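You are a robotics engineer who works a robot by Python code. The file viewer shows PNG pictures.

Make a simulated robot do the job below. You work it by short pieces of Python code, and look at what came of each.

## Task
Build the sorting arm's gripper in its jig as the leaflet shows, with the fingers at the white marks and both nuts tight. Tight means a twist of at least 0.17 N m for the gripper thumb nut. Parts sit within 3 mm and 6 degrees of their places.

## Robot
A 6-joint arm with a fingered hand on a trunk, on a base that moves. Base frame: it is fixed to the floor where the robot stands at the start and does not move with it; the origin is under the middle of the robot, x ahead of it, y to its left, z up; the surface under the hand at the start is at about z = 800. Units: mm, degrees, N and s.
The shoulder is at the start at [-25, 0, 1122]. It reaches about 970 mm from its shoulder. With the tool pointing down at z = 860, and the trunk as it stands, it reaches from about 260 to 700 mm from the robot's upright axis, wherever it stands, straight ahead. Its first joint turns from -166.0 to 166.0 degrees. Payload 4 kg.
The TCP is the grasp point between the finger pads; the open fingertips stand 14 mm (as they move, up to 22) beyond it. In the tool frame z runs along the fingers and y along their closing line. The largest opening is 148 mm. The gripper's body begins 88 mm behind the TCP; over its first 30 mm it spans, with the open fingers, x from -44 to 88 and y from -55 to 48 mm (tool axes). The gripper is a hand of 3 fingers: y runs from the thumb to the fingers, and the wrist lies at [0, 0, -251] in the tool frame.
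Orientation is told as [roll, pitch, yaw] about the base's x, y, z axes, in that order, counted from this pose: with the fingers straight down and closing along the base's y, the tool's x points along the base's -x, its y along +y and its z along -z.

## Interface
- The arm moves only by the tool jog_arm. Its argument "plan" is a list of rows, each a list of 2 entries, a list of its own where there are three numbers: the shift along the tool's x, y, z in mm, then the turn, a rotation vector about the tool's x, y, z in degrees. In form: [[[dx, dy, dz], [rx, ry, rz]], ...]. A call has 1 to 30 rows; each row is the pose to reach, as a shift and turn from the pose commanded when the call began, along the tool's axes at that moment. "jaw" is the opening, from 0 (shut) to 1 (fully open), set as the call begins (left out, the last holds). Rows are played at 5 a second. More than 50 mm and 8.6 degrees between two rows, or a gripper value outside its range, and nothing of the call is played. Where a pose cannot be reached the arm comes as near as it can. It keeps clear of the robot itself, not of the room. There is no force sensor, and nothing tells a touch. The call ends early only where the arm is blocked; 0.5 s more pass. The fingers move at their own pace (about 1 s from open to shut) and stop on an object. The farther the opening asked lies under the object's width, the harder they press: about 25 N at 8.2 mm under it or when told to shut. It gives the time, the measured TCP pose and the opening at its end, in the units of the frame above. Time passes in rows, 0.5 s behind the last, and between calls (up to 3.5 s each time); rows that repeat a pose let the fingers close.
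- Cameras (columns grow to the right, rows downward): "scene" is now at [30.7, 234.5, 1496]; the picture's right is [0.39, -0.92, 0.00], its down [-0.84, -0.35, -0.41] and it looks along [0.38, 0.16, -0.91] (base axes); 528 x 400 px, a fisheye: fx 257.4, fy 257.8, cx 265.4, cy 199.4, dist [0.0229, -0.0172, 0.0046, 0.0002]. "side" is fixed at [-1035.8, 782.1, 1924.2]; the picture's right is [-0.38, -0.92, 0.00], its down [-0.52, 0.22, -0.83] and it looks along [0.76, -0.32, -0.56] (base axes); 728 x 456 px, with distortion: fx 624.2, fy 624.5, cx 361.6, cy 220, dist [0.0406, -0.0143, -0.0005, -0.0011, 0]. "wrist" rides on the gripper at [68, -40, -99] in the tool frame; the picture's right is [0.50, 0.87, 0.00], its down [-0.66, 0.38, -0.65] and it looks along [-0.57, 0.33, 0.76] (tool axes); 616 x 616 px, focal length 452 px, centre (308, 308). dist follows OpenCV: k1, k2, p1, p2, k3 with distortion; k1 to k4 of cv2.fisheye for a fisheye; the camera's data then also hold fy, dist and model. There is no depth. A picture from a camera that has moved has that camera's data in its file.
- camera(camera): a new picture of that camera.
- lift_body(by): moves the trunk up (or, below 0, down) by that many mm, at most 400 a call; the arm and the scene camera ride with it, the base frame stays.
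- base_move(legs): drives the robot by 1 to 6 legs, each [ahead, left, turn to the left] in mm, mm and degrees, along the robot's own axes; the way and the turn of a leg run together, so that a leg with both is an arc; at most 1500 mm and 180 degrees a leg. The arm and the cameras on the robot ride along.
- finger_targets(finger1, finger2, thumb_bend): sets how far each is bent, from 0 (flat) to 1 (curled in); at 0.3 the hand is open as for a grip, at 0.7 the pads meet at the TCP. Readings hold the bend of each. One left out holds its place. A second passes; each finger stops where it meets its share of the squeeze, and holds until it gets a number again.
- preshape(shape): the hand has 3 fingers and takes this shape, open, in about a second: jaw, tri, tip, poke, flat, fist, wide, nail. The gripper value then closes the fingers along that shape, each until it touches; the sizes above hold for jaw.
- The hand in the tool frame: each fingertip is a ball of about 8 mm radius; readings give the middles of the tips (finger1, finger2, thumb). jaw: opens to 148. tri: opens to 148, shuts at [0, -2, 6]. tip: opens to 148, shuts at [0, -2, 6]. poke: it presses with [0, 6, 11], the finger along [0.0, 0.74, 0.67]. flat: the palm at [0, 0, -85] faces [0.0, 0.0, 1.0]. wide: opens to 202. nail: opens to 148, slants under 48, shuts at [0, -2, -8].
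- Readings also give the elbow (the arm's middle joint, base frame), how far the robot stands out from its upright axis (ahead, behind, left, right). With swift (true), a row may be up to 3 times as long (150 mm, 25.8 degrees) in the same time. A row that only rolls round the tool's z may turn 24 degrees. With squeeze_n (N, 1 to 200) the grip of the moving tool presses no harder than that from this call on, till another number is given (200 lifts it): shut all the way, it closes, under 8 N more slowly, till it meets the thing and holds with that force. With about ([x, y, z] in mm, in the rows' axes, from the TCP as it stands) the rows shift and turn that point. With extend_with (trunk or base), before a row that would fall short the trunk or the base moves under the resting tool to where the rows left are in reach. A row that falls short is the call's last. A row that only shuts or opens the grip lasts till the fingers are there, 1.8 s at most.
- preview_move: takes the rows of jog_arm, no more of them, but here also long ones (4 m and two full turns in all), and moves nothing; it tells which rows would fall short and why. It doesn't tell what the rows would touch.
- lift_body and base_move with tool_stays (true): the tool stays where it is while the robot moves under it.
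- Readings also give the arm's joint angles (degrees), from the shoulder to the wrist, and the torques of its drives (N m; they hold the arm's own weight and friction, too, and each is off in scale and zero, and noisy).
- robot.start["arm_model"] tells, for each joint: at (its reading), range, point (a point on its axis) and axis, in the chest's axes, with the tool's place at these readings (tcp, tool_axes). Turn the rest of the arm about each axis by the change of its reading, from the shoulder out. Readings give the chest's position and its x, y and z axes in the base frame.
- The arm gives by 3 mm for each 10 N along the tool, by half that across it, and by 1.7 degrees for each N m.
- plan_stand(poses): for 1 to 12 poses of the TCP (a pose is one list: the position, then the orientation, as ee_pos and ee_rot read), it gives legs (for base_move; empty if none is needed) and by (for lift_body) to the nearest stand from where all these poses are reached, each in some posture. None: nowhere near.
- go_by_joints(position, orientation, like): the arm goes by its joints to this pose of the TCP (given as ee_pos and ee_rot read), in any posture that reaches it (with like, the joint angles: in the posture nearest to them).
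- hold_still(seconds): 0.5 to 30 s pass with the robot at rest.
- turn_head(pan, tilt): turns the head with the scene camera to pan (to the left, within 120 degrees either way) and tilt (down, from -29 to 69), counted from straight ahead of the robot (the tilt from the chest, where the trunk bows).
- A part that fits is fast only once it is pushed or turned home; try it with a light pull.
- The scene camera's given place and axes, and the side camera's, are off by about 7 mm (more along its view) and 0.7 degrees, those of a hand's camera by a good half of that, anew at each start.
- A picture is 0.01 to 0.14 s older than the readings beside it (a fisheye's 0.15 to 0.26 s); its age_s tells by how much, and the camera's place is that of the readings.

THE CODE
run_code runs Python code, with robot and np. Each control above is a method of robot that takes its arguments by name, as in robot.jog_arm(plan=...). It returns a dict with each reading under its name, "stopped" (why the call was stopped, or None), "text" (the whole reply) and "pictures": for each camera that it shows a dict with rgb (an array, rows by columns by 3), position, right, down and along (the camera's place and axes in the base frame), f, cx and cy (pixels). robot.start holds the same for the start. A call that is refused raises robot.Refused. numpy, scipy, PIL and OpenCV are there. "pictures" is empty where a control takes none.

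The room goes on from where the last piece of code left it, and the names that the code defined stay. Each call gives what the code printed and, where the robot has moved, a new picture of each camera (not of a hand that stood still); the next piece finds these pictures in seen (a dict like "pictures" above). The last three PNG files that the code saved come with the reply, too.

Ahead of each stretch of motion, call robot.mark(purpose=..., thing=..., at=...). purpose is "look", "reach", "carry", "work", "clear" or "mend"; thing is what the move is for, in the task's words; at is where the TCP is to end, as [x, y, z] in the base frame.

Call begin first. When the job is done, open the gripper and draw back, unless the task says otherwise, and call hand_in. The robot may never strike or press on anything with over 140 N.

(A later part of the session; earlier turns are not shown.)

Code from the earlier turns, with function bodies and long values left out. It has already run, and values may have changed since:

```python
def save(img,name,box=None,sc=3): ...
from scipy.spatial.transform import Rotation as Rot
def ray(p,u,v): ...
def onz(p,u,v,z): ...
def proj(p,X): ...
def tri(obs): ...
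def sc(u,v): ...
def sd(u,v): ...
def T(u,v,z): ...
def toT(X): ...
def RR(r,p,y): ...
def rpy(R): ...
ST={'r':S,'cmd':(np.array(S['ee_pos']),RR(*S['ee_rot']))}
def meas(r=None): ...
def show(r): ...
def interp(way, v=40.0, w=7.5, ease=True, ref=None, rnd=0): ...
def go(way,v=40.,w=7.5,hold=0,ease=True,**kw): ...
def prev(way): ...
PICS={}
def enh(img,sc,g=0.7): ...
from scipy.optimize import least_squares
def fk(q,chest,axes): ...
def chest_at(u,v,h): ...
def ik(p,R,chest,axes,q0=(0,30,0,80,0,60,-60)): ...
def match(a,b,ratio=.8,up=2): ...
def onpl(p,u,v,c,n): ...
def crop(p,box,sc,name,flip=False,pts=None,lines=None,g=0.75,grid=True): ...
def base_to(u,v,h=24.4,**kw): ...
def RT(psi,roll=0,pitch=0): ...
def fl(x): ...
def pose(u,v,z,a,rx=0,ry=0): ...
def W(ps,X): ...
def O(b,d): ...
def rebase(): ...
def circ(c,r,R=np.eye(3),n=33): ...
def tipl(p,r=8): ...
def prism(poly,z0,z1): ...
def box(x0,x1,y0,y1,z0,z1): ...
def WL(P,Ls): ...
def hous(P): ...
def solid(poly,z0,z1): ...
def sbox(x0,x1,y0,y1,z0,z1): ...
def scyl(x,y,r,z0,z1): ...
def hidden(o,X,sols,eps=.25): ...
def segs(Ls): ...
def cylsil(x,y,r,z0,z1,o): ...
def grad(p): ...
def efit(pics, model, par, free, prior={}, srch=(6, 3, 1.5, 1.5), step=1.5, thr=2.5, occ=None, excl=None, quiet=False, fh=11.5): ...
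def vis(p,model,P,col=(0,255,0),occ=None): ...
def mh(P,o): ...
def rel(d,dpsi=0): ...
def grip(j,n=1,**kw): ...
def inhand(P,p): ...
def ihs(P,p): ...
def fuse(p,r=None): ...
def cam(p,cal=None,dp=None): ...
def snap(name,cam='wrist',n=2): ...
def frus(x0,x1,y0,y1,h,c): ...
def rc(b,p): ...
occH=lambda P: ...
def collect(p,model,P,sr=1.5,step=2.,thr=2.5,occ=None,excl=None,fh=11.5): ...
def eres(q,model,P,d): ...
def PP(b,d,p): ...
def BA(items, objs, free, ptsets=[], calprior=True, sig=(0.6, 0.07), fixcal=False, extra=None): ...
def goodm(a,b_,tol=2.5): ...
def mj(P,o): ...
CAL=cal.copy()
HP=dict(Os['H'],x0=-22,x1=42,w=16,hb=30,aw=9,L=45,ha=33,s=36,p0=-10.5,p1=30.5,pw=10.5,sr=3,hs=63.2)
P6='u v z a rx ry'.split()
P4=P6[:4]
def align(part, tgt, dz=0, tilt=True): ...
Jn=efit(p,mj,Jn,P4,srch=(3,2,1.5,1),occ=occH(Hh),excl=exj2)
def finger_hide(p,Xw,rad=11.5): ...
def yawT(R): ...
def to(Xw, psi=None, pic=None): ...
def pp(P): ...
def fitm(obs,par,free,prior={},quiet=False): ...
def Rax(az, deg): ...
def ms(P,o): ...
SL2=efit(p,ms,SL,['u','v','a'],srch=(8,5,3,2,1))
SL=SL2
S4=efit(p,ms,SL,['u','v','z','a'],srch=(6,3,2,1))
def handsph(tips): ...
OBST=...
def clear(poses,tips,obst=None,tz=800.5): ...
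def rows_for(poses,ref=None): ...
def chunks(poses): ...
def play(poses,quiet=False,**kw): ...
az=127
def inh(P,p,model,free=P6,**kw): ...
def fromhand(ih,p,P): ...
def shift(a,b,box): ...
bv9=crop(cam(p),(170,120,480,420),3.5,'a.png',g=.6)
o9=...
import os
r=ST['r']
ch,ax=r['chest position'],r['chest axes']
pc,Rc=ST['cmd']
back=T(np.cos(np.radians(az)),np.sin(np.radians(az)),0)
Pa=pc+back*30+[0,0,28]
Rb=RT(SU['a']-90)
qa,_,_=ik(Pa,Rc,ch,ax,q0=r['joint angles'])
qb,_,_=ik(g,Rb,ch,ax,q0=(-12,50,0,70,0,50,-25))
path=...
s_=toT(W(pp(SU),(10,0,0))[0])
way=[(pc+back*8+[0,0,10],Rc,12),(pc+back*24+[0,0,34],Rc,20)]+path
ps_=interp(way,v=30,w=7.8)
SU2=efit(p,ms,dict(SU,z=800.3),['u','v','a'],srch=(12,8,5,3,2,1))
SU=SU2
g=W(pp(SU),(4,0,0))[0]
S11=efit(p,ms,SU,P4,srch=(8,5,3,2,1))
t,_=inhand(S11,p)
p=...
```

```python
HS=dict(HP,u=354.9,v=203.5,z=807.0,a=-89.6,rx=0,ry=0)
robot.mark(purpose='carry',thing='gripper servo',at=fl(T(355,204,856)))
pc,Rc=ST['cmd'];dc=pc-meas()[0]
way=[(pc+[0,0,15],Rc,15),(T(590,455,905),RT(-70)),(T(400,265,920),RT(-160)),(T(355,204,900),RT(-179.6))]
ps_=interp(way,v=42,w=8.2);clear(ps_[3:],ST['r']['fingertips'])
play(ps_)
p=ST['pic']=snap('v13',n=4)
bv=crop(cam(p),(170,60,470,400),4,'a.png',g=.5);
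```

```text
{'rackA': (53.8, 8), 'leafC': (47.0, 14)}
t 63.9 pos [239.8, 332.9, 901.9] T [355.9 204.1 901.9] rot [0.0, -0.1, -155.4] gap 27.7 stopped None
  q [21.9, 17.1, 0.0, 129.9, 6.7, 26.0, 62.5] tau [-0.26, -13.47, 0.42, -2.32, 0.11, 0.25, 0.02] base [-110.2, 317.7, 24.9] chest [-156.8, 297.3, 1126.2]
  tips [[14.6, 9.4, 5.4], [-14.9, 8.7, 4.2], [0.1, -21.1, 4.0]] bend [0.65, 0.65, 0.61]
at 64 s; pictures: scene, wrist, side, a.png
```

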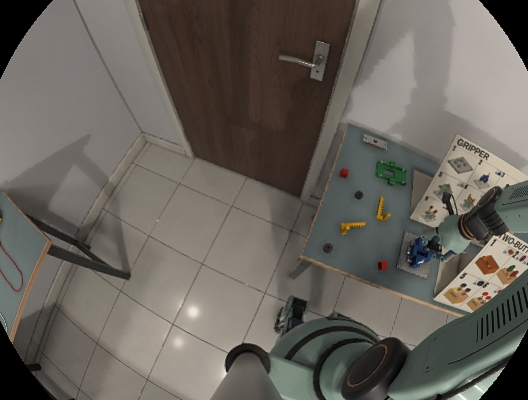

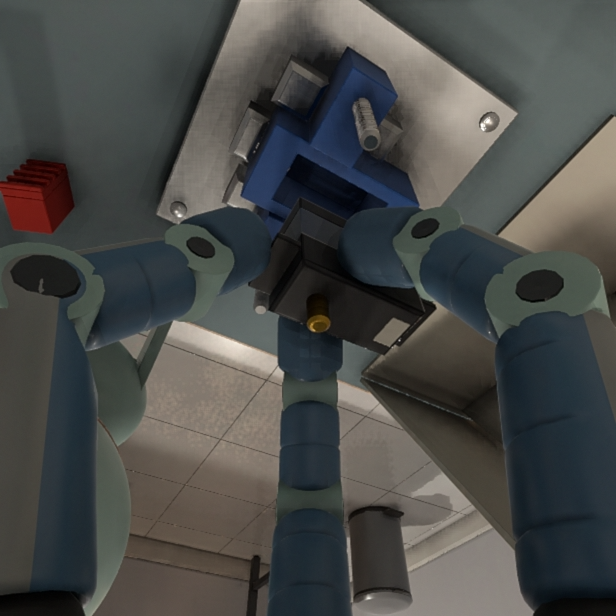

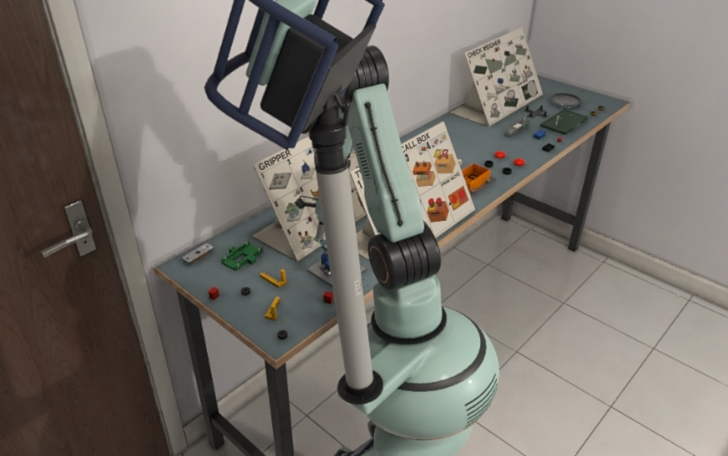

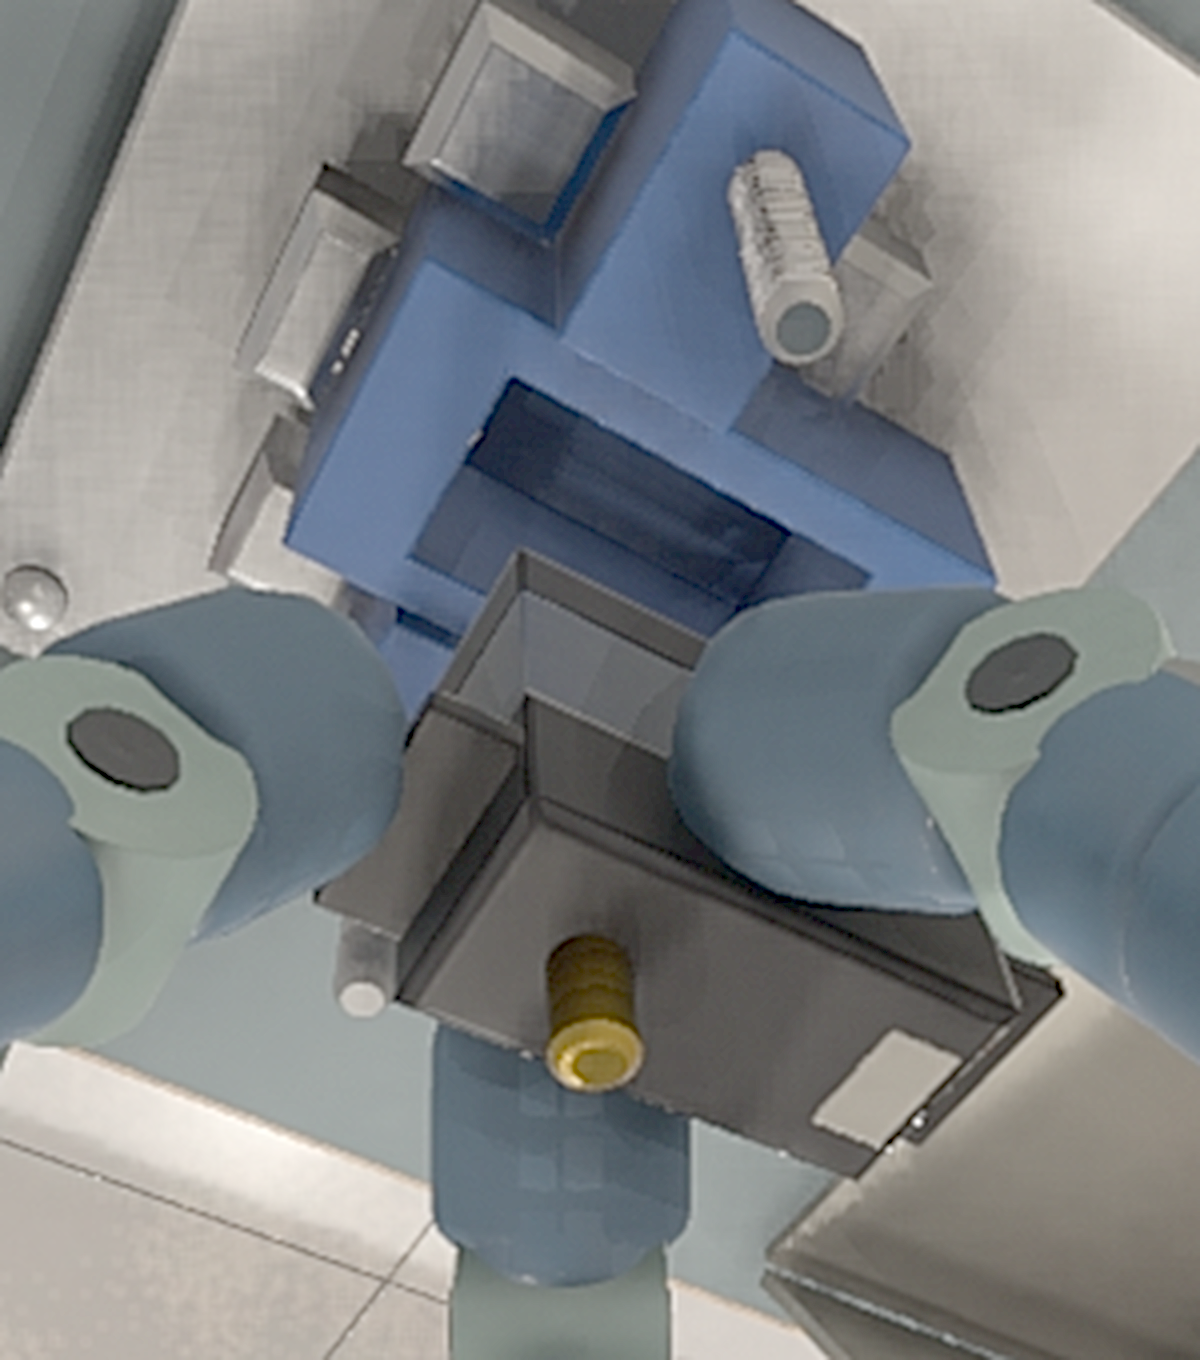

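```python
def ms(P,o):
    x0,x1,w,h,hf,f_,ch=[P[k] for k in('x0','x1','w','h','hf','fl','ch')];ft=P['ft'];bz=P['bz'];fw=P['fw']
    sol=[sbox(x0,x1,-w,w,bz,h-ch),sbox(x0+ch,x1-ch,-w+ch,w-ch,0,h),sbox(x0-f_,x1+f_,-fw,fw,hf-ft,hf),scyl(0,0,P['sr'],h,P['hs']-1)]
    Ls=box(x0+ch,x1-ch,-w+ch,w-ch,h,h)[:1]+[box(x0,x1,-w,w,z,z)[0] for z in(h-ch,bz,P['b0'],P['b1'])]+[np.array([[x,y,bz],[x,y,h-ch]]) for x in(x0+.1,x1-.1) for y in(-w+.1,w-.1)]
    for xa,xb in((x0,x0-f_),(x1,x1+f_)):
        for z in(hf,hf-ft): Ls.append(np.array([[xa,-fw,z],[xb,-fw,z],[xb,fw,z],[xa,fw,z]]))
    Ls+=cylsil(0,0,P['sr'],h+1,P['hs']-1.5,o)+[circ((0,0,P['hs']),P['sr']-1.2,n=13),circ((0,0,P['hs']-1.2),P['sr'],n=13),circ((0,0,h),P['sr'],n=13)]
    Ls+=box(P['l0'],P['l1'],-P['lw'],P['lw'],h,h)[:1]
    return Ls,sol
def BA(items,objs,free,pairs=(),sig=(.6,.07),fixcal=False,prior={}):
    names=sorted({i[0] for i in items}|{x for ab,_ in pairs for x in ab});keys=[(n_,k) for n_ in free for k in free[n_]]
    def unpack(x):
        cal=x[:6];dp={n_:x[6+6*i:12+6*i] for i,n_ in enumerate(names)};j=6+6*len(names);Os={n_:dict(objs[n_]) for n_ in objs}
        for (n_,k),v in zip(keys,x[j:]): Os[n_][k]=v
        return cal,dp,Os
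    def f(x):
        cal,dp,Os=unpack(x);cs={n_:cam(PICS[n_],cal,dp[n_]) for n_ in names};r=[]
        for pn,on,model,d in items:
            P={}
            for o_ in on.split('+'): P.update(Os[o_])
            e=eres(cs[pn],model,P,d)/.35;r.append(np.sign(e)*np.sqrt(np.log1p(e*e))*.45)
        for n_ in names: r.append(np.r_[dp[n_][:3]/sig[0],dp[n_][3:]/sig[1]])
        r.append((cal-CAL)*1e3 if fixcal else (cal-CAL)/np.array([.5,.5,2.5,.06,.08,.12]))
        r.append([(Os[a][k]-m)/s_ for (a,k),(m,s_) in prior.items()])
        return np.concatenate(r)
    x0=np.r_[CAL,np.zeros(6*len(names)),[objs[n_].get(k,0.) for n_,k in keys]]
    s=least_squares(f,x0,x_scale='jac',max_nfev=15);cal,dp,Os=unpack(s.x);sg=np.sqrt(np.diag(np.linalg.pinv(s.jac.T@s.jac)))
    print('cal',np.round(cal,2).tolist(),np.round(sg[:6],2).tolist(),'cost',round(s.cost,1),len(s.fun),'max dp',max(np.abs(v[:3]).max() for v in dp.values()).round(2))
    j=6+6*len(names);print(', '.join('%s.%s=%.2f(%.2f)'%(n_,k,v,g) for (n_,k),v,g in zip(keys,s.x[j:],sg[j:])))
    return cal,dp,Os
def pz(P): return {k:P[k] for k in P6+['lie'] if k in P}
SD={k:v for k,v in SU.items() if k not in P6+['lie']};SD.update(fw=9,b0=6,b1=22,w=9.9,x0=-10,x1=30)
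t=fitm(PP(bv9,{'x0,w,b0':(951,573),'x1,w,b0':(665,873),'x0,w,b1':(810,527),'x1,w,b1':(537,846)},PICS['v9']),dict(SD,**pz(SU)|dict(u=619.94,v=467.98,z=799.1)),['b0','b1']);SD.update(b0=t['b0'],b1=t['b1'])
init={'v2':dict(pz(SL),u=621.5,v=419.8,a=158.45),'v3':pz(SL2),'v4':pz(S4),'v9':pz(t),'v10':pz(SU2),'v11':pz(S11)}
for it in range(2):
    fits={k:efit(PICS[k],ms,dict(SD,**v),P4,srch=(3,2,1.2),quiet=True) for k,v in init.items()}
    items=[(k,'D+'+('L' if k in('v2','v3','v4') else 'U'),ms,collect(PICS[k],ms,fits[k],sr=1.2,step=2)) for k in fits]
    cal,dp_,Os=BA(items,{'D':SD,'L':pz(fits['v3']),'U':pz(fits['v10'])},{'D':'x0 x1 w h hf fl ch ft fw b0 b1 hs sr l0 l1 lw'.split(),'L':P4,'U':P4})
    SD=Os['D'];init={k:pz(v) for k,v in fits.items()}
```

```text
b0=7.90(0.31), b1=22.51(0.37) rms 0.88 worst [(3, 1.9), (0, 1.3), (1, 0.8)]
cal [-0.59, 0.53, -0.7, 0.29, 0.14, 0.17] [0.44, 0.38, 0.86, 0.05, 0.06, 0.09] cost 129.3 1675 max dp 0.43
D.x0=-10.15(0.10), D.x1=30.30(0.25), D.w=9.98(0.09), D.h=36.21(0.29), D.hf=28.77(0.23), D.fl=6.72(0.07), D.ch=1.20(0.03), D.ft=1.97(0.09), D.fw=9.33(0.10), D.b0=8.01(0.08), D.b1=22.64(0.18), D.hs=46.21(0.36), D.sr=3.10(0.04), D.l0=21.95(0.19), D.l1=28.42(0.24), D.lw=5.24(0.10), L.u=621.47(0.55), L.v=419.32(0.72), L.z=810.14(0.89), L.a=158.36(0.12), U.u=619.29(0.64), U.v=468.15(0.43), U.z=799.09(0.94), U.a=36.51(0.12)
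cal [-0.56, 0.57, -0.8, 0.29, 0.14, 0.15] [0.43, 0.38, 0.85, 0.05, 0.06, 0.09] cost 131.3 1714 max dp 0.51
D.x0=-10.18(0.09), D.x1=30.27(0.25), D.w=9.94(0.08), D.h=36.38(0.29), D.hf=28.87(0.23), D.fl=6.81(0.07), D.ch=1.15(0.03), D.ft=2.07(0.08), D.fw=9.33(0.10), D.b0=8.01(0.08), D.b1=22.63(0.18), D.hs=46.20(0.36), D.sr=3.14(0.04), D.l0=21.93(0.19), D.l1=28.40(0.24), D.lw=5.28(0.10), L.u=621.61(0.55), L.v=419.24(0.72), L.z=810.33(0.89), L.a=158.44(0.12), U.u=619.44(0.64), U.v=468.17(0.43), U.z=798.81(0.94), U.a=36.56(0.12)
at 64 s; pictures: none, as the robot has not moved
```

```python
CAL=cal.copy()
SD={k:(v*.995 if k!='bz' else v) for k,v in SD.items()}
p=PICS['v13']
o13=PP(bv,{'0,0,hs':(597,1066),'x0,w,bz':(520,553),'x0,w,b0':(525,593),'x0,w,b1':(529,697),'x0,w,h-ch':(531,795),'x1,w,h-ch':(1018,1010),'x0,-w,h-ch':(393,998),'x0-fl,-fw,hf':(317,900),'x1+fl,fw,hf':(1063,992),'l0,lw,h':(896,1029),'l1,lw,h':(964,1060),'l1,-lw,h':(882,1149),'l0,-lw,h':(811,1119)},p)
Sh=fitm(o13,fromhand((np.array([0,0,33.]),inhand(S11,PICS['v11'])[1]),p,SD),P6)
Sh=efit(p,ms,Sh,P6,srch=(1.5,1.2,1));print(*ihs(Sh,p))
def oc(model,P): return [(pp(P),model(P,np.array([0,0,200.]))[1])]
Hn=efit(p,mh,HS,P4,srch=(4,3,2,1.2),occ=oc(ms,Sh))
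Jn=efit(p,mj,Jn,P4,srch=(4,3,2,1.2),occ=oc(ms,Sh)+occH(Hn))
align(Sh,Hn,30);
crop(cam(p),(170,60,470,400),4,'a.png',g=.5,lines=vis(p,ms,Sh,(255,255,0))+vis(p,mh,Hn,occ=oc(ms,Sh)));
```

```text
u=355.91(0.24), v=201.36(0.23), z=868.81(0.33), a=-89.23(0.30), rx=-0.96(0.39), ry=1.78(0.31) rms 0.61 worst [(8, 1.2), (9, 1.1), (5, 1.1)]
u=356.19(0.09), v=201.86(0.08), z=869.35(0.13), a=-89.48(0.15), rx=-0.91(0.13), ry=2.12(0.11) | n 225 med 0.32
[-0.5  1.3 32.1] [90.3 -0.8 -2. ]
code15:34: RuntimeWarning: invalid value encountered in divide
  d=np.array([x-o[0],y-o[1]]);D=np.linalg.norm(d);d/=D;nn=np.array([-d[1],d[0]]);s=min(r/D,.99)
code15:34: RuntimeWarning: divide by zero encountered in scalar divide
  d=np.array([x-o[0],y-o[1]]);D=np.linalg.norm(d);d/=D;nn=np.array([-d[1],d[0]]);s=min(r/D,.99)
u=355.42(0.05), v=202.84(0.05), z=807.12(0.17), a=-89.68(0.05) | n 428 med 0.27
u=355.31(0.03), v=203.23(0.04), z=808.59(0.11), a=-89.61(0.04) | n 373 med 0.28
move T [-1.28, 2.16, -32.29] turn [-2.11, -0.93, -0.2]
at 64 s; pictures: a.png
```

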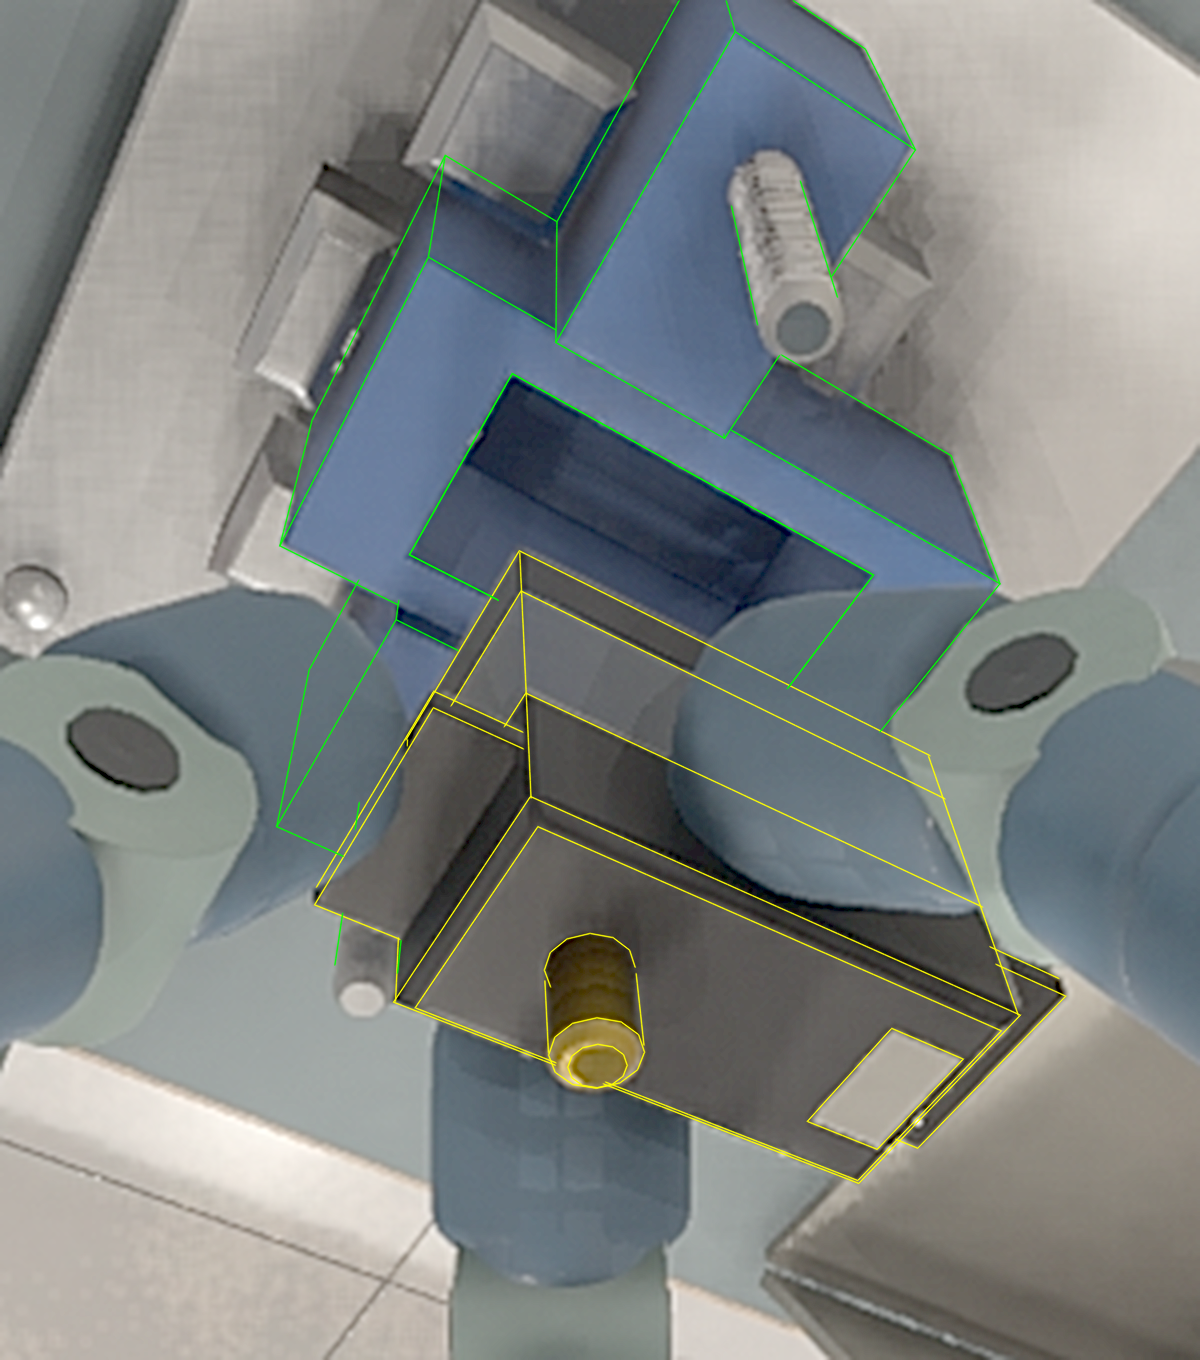

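```python
import warnings;warnings.filterwarnings('ignore')
IHs=inhand(Sh,p)
go([align(Sh,Hn,33.5)],v=10)
def look_s(nm):
    global Sh,Hn,Jn,p
    p=ST['pic']=snap(nm,n=3)
    Sh=efit(p,ms,fromhand(IHs,p,SD),P6,srch=(2,1.2,1));print(*ihs(Sh,p))
    Hn=efit(p,mh,Hn,P4,srch=(4,3,2,1.2),occ=oc(ms,Sh)+oc(mj,Jn))
    Jn=efit(p,mj,Jn,P4,srch=(4,3,2,1.2),occ=oc(ms,Sh)+occH(Hn))
    a,A_=pp(Hn);b_,B_=pp(Sh);print('servo in housing',np.round(A_.T@(b_-a),2).tolist(),np.round(Rot.from_matrix(A_.T@B_).as_rotvec(degrees=True),2).tolist())
look_s('v14')
crop(cam(p),(200,120,450,380),4.5,'a.png',g=.5,lines=vis(p,ms,Sh,(255,255,0))+vis(p,mh,Hn,occ=oc(ms,Sh)));
```

```text
move T [-1.28, 2.16, -28.79] turn [-2.11, -0.93, -0.2]
t 65.1 pos [236.3, 336.2, 871.6] T [354.1 208.6 871.6] rot [2.3, 1.1, -155.4] gap 27.8 stopped None
  q [20.1, 20.7, 0.0, 132.1, 3.2, 18.1, 67.4] tau [0.3, -14.22, 0.32, -1.62, 0.09, 0.07, 0.02] base [-110.2, 317.7, 24.9] chest [-157.0, 297.4, 1126.1]
  tips [[14.6, 9.4, 5.4], [-14.1, 9.0, 5.1], [0.1, -21.1, 4.0]] bend [0.65, 0.65, 0.61]
u=355.15(0.09), v=204.50(0.08), z=839.80(0.13), a=-89.67(0.15), rx=-0.05(0.15), ry=-0.03(0.11) | n 226 med 0.30
[-0.4  1.4 31.9] [90.1 -1.1 -2.2]
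u=355.06(0.05), v=202.90(0.05), z=806.98(0.18), a=-89.65(0.06) | n 272 med 0.31
u=355.40(0.04), v=203.57(0.04), z=809.36(0.11), a=-89.13(0.05) | n 283 med 0.34
servo in housing [-1.6, 0.1, 32.82] [-0.05, -0.03, -0.02]
at 65 s; pictures: scene, wrist, side, a.png
```

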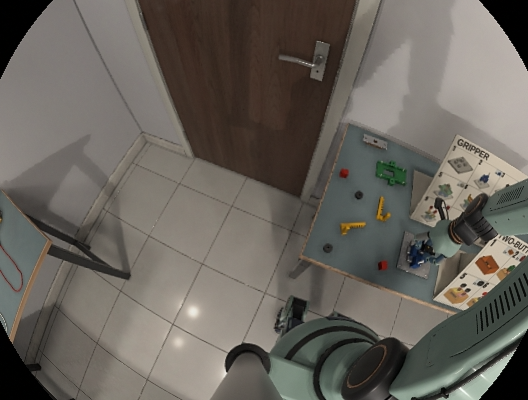

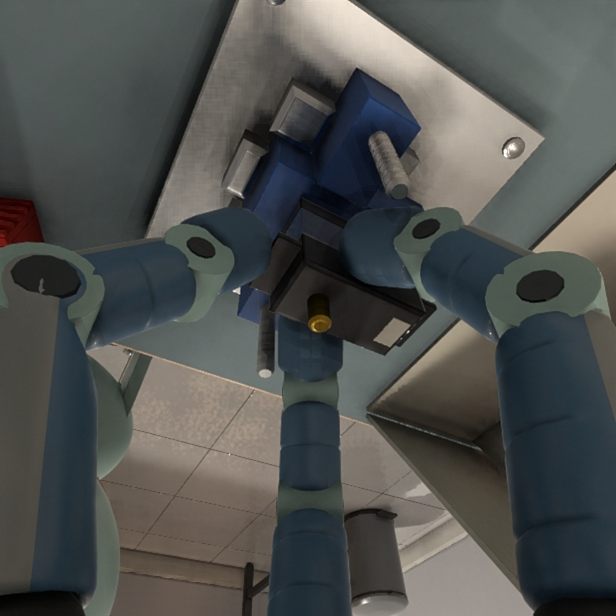

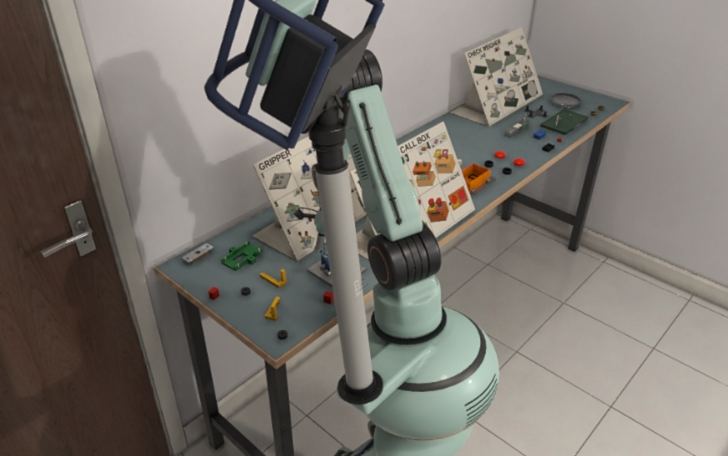

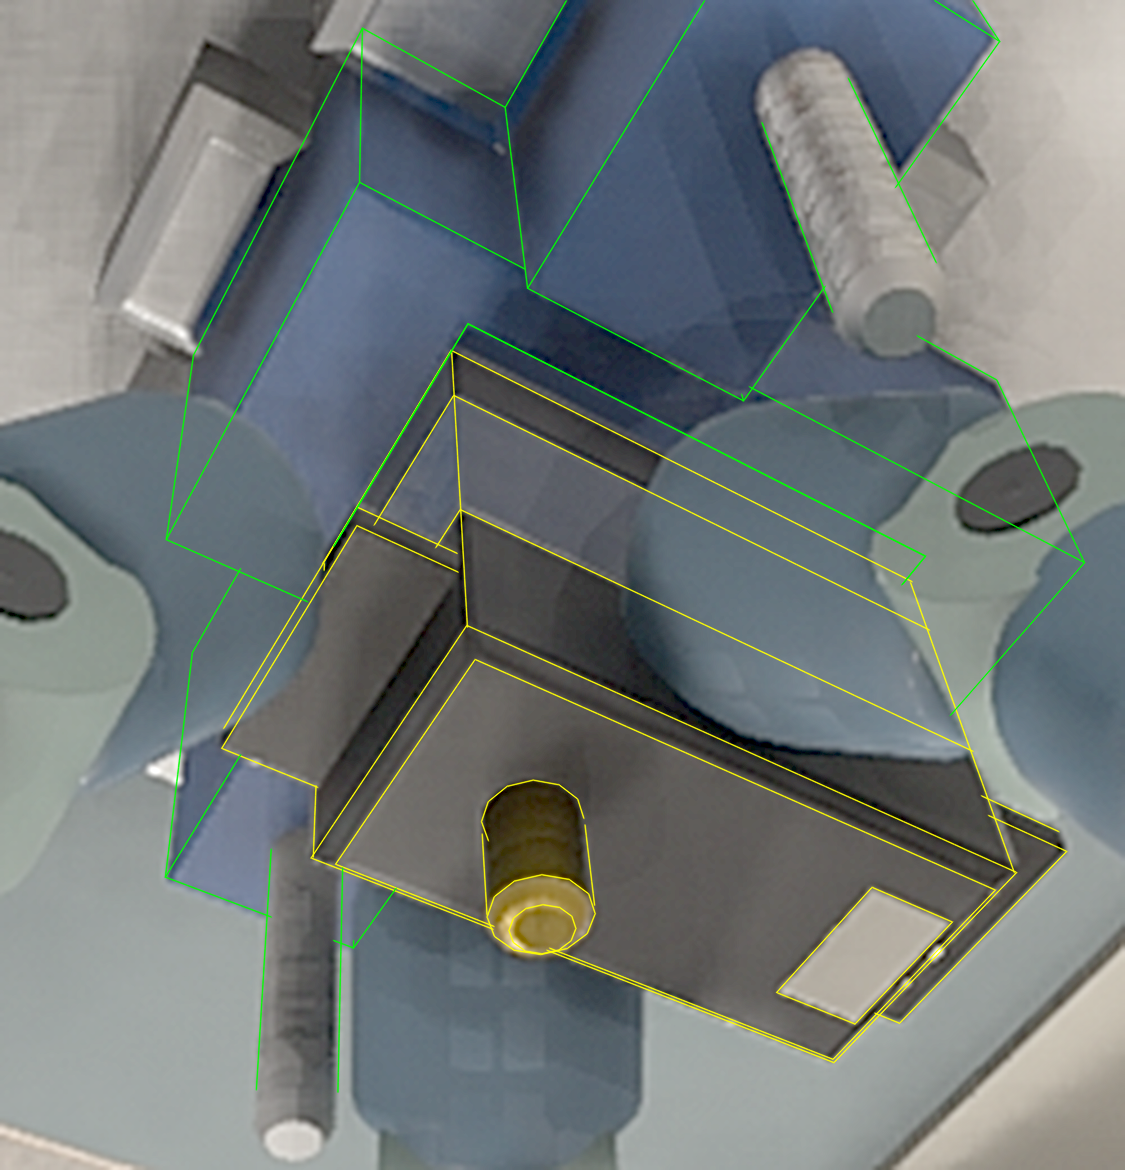

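```python
go([align(Sh,Hn,32.3),align(Sh,Hn,25)],v=3.5,ease=False)
look_s('v15')
```

```text
move T [-0.12, -1.61, -0.52] turn [0.03, -0.05, 0.02]
move T [-0.12, -1.61, -7.82] turn [0.03, -0.05, 0.02]
t 66.1 pos [237.3, 332.6, 863.3] T [353.5 204.9 863.3] rot [2.2, 1.1, -155.4] gap 27.7 stopped None
  q [20.4, 21.9, 0.0, 132.1, 3.7, 17.0, 66.6] tau [0.17, -13.91, 0.24, -1.33, 0.13, 0.08, 0.01] base [-110.2, 317.7, 24.9] chest [-157.0, 297.4, 1126.2]
  tips [[14.6, 9.4, 5.4], [-14.1, 9.0, 5.1], [0.1, -21.1, 4.0]] bend [0.65, 0.66, 0.61]
u=354.25(0.10), v=202.12(0.10), z=832.22(0.16), a=-89.45(0.16), rx=-0.11(0.15), ry=-0.20(0.13) | n 224 med 0.35
[-0.5  1.5 32. ] [90.3 -1.2 -2. ]
u=355.05(0.05), v=202.86(0.05), z=807.10(0.14), a=-89.84(0.05) | n 301 med 0.33
u=355.45(0.03), v=203.58(0.03), z=808.99(0.09), a=-89.16(0.04) | n 275 med 0.31
servo in housing [0.74, -0.8, 25.12] [-0.11, -0.2, 0.39]
at 66 s; pictures: scene, wrist, side
```

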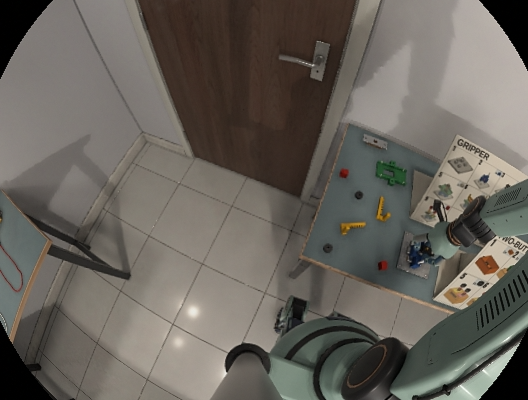

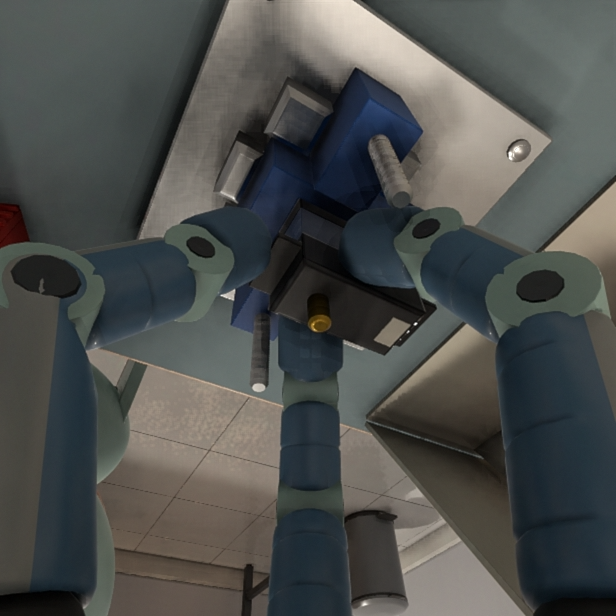

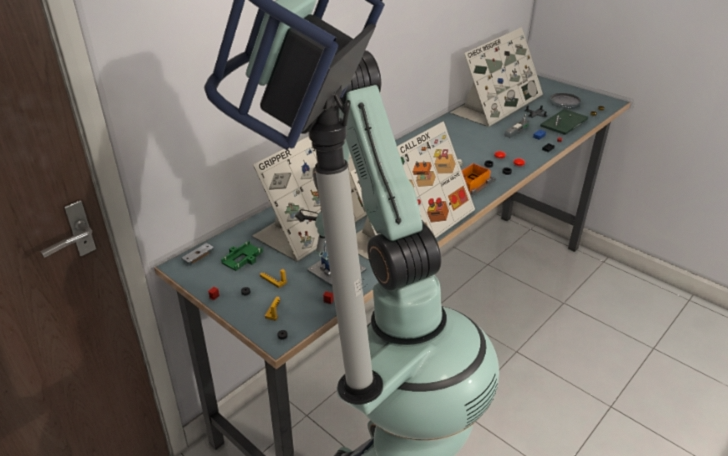

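```python
go([rel((.5,.4,-9))],v=4.5,ease=False)
look_s('v16')
a,A_=pp(Hn);b_,B_=pp(Sh)
if (A_.T@(b_-a))[2]<18.5:
    grip(0.33,n=2)
    p=ST['pic']=snap('v17',n=3)
    Hn=efit(p,mh,Hn,P4,srch=(3,2,1.2),occ=oc(mj,Jn)+oc(ms,dict(SD,**dict(pz(Hn),z=Hn['z']+3.3))))
    crop(cam(p),(170,60,470,400),4,'a.png',g=.5,lines=vis(p,ms,dict(SD,**dict(pz(Hn),z=Hn['z']+3.3)),(255,255,0)));
```

```text
t 67.0 pos [238.5, 333.9, 855.2] T [355.1 205.6 855.2] rot [2.2, 1.1, -155.4] gap 27.6 stopped None
  q [20.2, 23.4, 0.0, 131.9, 3.8, 15.7, 66.6] tau [0.35, -15.07, 0.27, -1.19, 0.02, 0.14, 0.08] base [-110.2, 317.7, 24.9] chest [-156.9, 297.4, 1126.2]
  tips [[14.6, 9.4, 5.4], [-14.1, 9.0, 5.1], [0.1, -21.1, 4.0]] bend [0.65, 0.66, 0.62]
u=355.58(0.17), v=202.44(0.15), z=823.37(0.18), a=-89.53(0.14), rx=-0.07(0.21), ry=-0.46(0.15) | n 195 med 0.31
[-0.4  1.5 31.9] [90.3 -1.1 -1.7]
u=355.38(0.05), v=202.93(0.05), z=807.47(0.21), a=-89.79(0.06) | n 257 med 0.35
u=355.68(0.04), v=203.70(0.03), z=809.28(0.09), a=-89.14(0.05) | n 256 med 0.29
servo in housing [0.48, 0.2, 15.9] [-0.06, -0.46, 0.26]
t 68.4 pos [237.9, 334.0, 854.4] T [354.6 205.9 854.4] rot [2.2, 1.1, -155.5] gap 51.9 stopped None
  q [20.2, 23.6, 0.0, 131.9, 3.8, 15.5, 66.6] tau [0.37, -14.71, 0.28, -1.28, 0.16, 0.12, -0.04] base [-110.2, 317.7, 24.9] chest [-157.1, 297.4, 1126.1]
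  tips [[28.5, 17.0, 6.0], [-29.7, 17.0, 5.6], [-0.5, -32.7, 5.9]] bend [0.56, 0.56, 0.56]
u=355.08(0.04), v=202.62(0.04), z=807.35(0.10), a=-89.78(0.05) | n 342 med 0.39
at 68 s; pictures: scene, wrist, side, a.png
```

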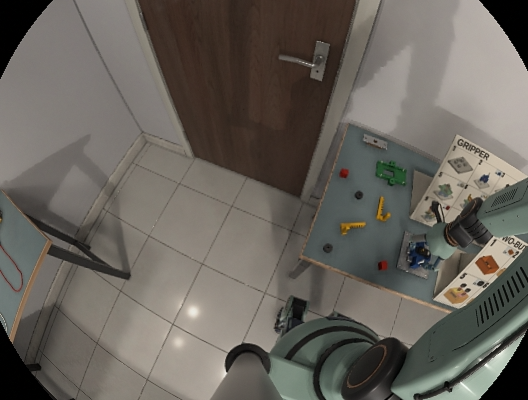

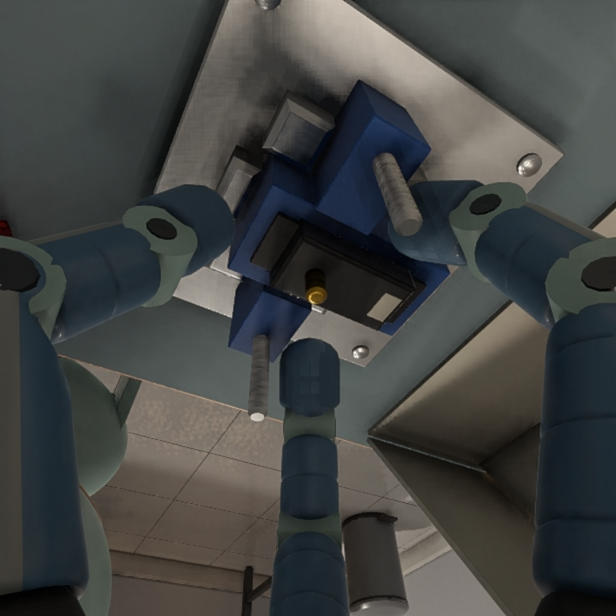

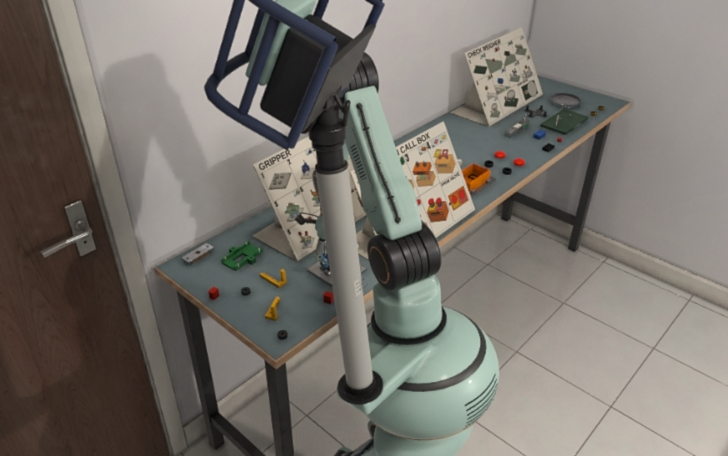

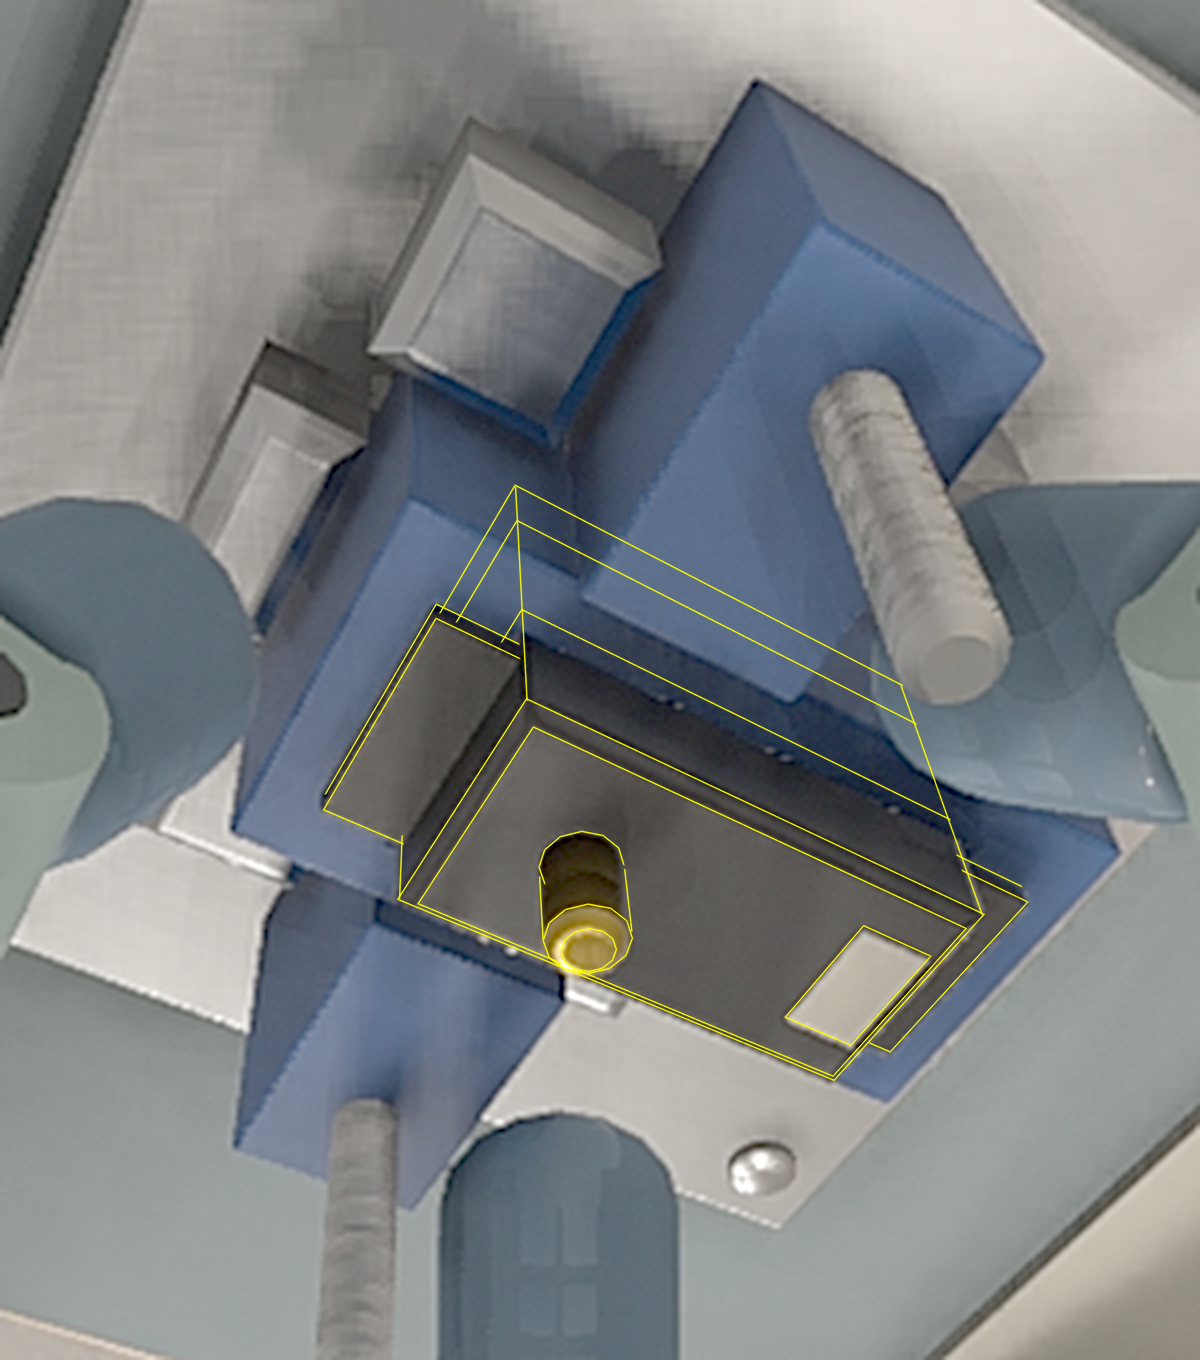

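```python
def md(P,o):
    L,w,rt,hr,hf,lw,LL,hl=[P[k] for k in 'L w rt hr hf lw LL hl'.split()]
    sol=[sbox(-L,P['p0'],-w,w,0,hf),sbox(P['p1'],L,-w,w,0,hf)];Ls=[]
    for s in(1,-1):
        sol+=[sbox(-L,L,s*P['pw'],s*w,0,hf),sbox(-L,L,s*(w-rt),s*w,0,hr),sbox(-lw,lw,s*(w-1),s*LL,0,hl)]
        Ls+=[np.array([[-L,s*w,z],[L,s*w,z]]) for z in(0,hr)]+[np.array([[-L,s*(w-rt),z],[L,s*(w-rt),z]]) for z in(hf,hr)]
        Ls+=[np.array([[s*L,-w,0],[s*L,w,0],[s*L,w,hr],[s*L,w-rt,hr],[s*L,w-rt,hf],[s*L,-w+rt,hf],[s*L,-w+rt,hr],[s*L,-w,hr],[s*L,-w,0]])]
        Ls+=[np.array([[-lw,s*w,z],[-lw,s*LL,z],[lw,s*LL,z],[lw,s*w,z]]) for z in(0,hl)]+[np.array([[x,s*LL,0],[x,s*LL,hl]]) for x in(-lw,lw)]
        Ls+=[circ((0,s*P['s'],hl),P['rh'],n=13)]
        for sx in(1,-1):
            for dm in(-1,1): Ls.append(np.array([[sx*P['m']+dm*P['mw'],s*w,hr],[sx*P['m']+dm*P['mw'],s*(w-rt),hr],[sx*P['m']+dm*P['mw'],s*(w-rt),hf+2]]))
    Ls+=box(P['p0'],P['p1'],-P['pw'],P['pw'],0,hf)[:2]
    return Ls,sol
DD=dict(L=54,w=27.6,rt=4,hr=16,hf=6,lw=8.2,LL=45,hl=16,s=36,rh=3.3,m=42,mw=1,p0=-10.5,p1=30.5,pw=10.5)
D0=dict(u=593.3,v=341.4,z=799.5,a=97.5)
fits={k:efit(PICS[k],md,dict(DD,**D0),['u','v','a'],srch=(5,3,2,1.2),occ=oc(ms,SL) if k!='v1' else None) for k in('v1','v2','v3','v5','v10')}
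for it in range(2):
    items=[(k,'D+P',md,collect(PICS[k],md,fits[k],sr=2-it*.7,step=2)) for k in fits]
    cal,dp_,Os=BA(items,{'D':DD,'P':D0},{'D':'L w rt hr hf lw LL hl rh m mw p0 p1 pw'.split(),'P':P4},fixcal=True)
    DD,D0=Os['D'],Os['P']
    fits={k:efit(PICS[k],md,dict(DD,**D0),['u','v','a'],srch=(3,2,1.2),quiet=True) for k in fits}
crop(cam(PICS['v1']),(230,280,420,440),6,'a.png',g=.6,lines=vis(PICS['v1'],md,fits['v1'],(255,0,255)))
crop(cam(PICS['v3']),(410,240,600,440),5,'b.png',g=.6,lines=vis(PICS['v3'],md,fits['v3'],(255,0,255)));
```

```text
u=593.11(0.03), v=339.41(0.05), a=96.75(0.06) | n 449 med 0.25
Traceback (most recent call last):
  File "code54", line 17, in <module>
    fits={k:efit(PICS[k],md,dict(DD,**D0),['u','v','a'],srch=(5,3,2,1.2),occ=oc(ms,SL) if k!='v1' else None) for k in('v1','v2','v3','v5','v10')}
                                                                             ~~^^^^^^^
  File "code50", line 8, in oc
    def oc(model,P): return [(pp(P),model(P,np.array([0,0,200.]))[1])]
                                    ~~~~~^^^^^^^^^^^^^^^^^^^^^^^^
  File "code49", line 3, in ms
    x0,x1,w,h,hf,f_,ch=[P[k] for k in('x0','x1','w','h','hf','fl','ch')];ft=P['ft'];bz=P['bz'];fw=P['fw']
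                                                                                                  ~^^^^^^
KeyError: 'fw'
at 68 s; pictures: none, as the robot has not moved
```

```python
fits={k:efit(PICS[k],md,dict(DD,**D0),['u','v','a'],srch=(5,3,2,1.2),occ=oc(ms,dict(SD,**pz(SL))) if k=='v2' else None) for k in('v1','v2','v3','v5','v10')}
for it in range(2):
    items=[(k,'D+P',md,collect(PICS[k],md,fits[k],sr=2-it*.7,step=2)) for k in fits]
    cal,dp_,Os=BA(items,{'D':DD,'P':D0},{'D':'L w rt hr hf lw LL hl rh m mw p0 p1 pw'.split(),'P':P4},fixcal=True)
    DD,D0=Os['D'],Os['P']
    fits={k:efit(PICS[k],md,dict(DD,**D0),['u','v','a'],srch=(3,2,1.2),quiet=True) for k in fits}
crop(cam(PICS['v1']),(230,280,420,440),6,'a.png',g=.6,lines=vis(PICS['v1'],md,fits['v1'],(255,0,255)))
crop(cam(PICS['v3']),(410,240,600,440),5,'b.png',g=.6,lines=vis(PICS['v3'],md,fits['v3'],(255,0,255)));
```

```text
u=593.11(0.03), v=339.41(0.05), a=96.75(0.06) | n 449 med 0.25
u=592.68(0.03), v=339.03(0.08), a=96.60(0.05) | n 368 med 0.28
u=590.89(0.10), v=340.03(0.05), a=96.79(0.16) | n 193 med 0.34
u=593.28(0.14), v=340.21(0.07), a=96.40(0.19) | n 112 med 0.27
u=592.82(0.17), v=339.75(0.08), a=97.15(0.21) | n 85 med 0.31
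cal [-0.56, 0.57, -0.8, 0.29, 0.14, 0.15] [0.0, 0.0, 0.0, 0.0, 0.0, 0.0] cost 97.1 1099 max dp 0.76
D.L=55.29(0.34), D.w=27.82(0.11), D.rt=4.02(0.06), D.hr=16.16(0.12), D.hf=6.41(0.10), D.lw=9.04(0.27), D.LL=44.95(0.18), D.hl=16.74(0.20), D.rh=3.09(0.26), D.m=43.56(0.34), D.mw=1.18(0.13), D.p0=-11.20(0.46), D.p1=31.15(0.34), D.pw=10.42(0.11), P.u=592.85(0.38), P.v=338.76(0.71), P.z=799.75(0.62), P.a=96.74(0.07)
cal [-0.56, 0.57, -0.8, 0.29, 0.14, 0.15] [0.0, 0.0, 0.0, 0.0, 0.0, 0.0] cost 62.2 1106 max dp 0.68
D.L=55.10(0.20), D.w=27.97(0.09), D.rt=3.98(0.06), D.hr=16.22(0.11), D.hf=6.39(0.09), D.lw=8.97(0.11), D.LL=44.91(0.15), D.hl=16.95(0.12), D.rh=3.14(0.13), D.m=43.50(0.22), D.mw=1.18(0.13), D.p0=-10.57(0.28), D.p1=30.85(0.19), D.pw=10.63(0.09), P.u=593.10(0.36), P.v=339.23(0.59), P.z=800.11(0.56), P.a=96.81(0.06)
at 68 s; pictures: a.png, b.png
```

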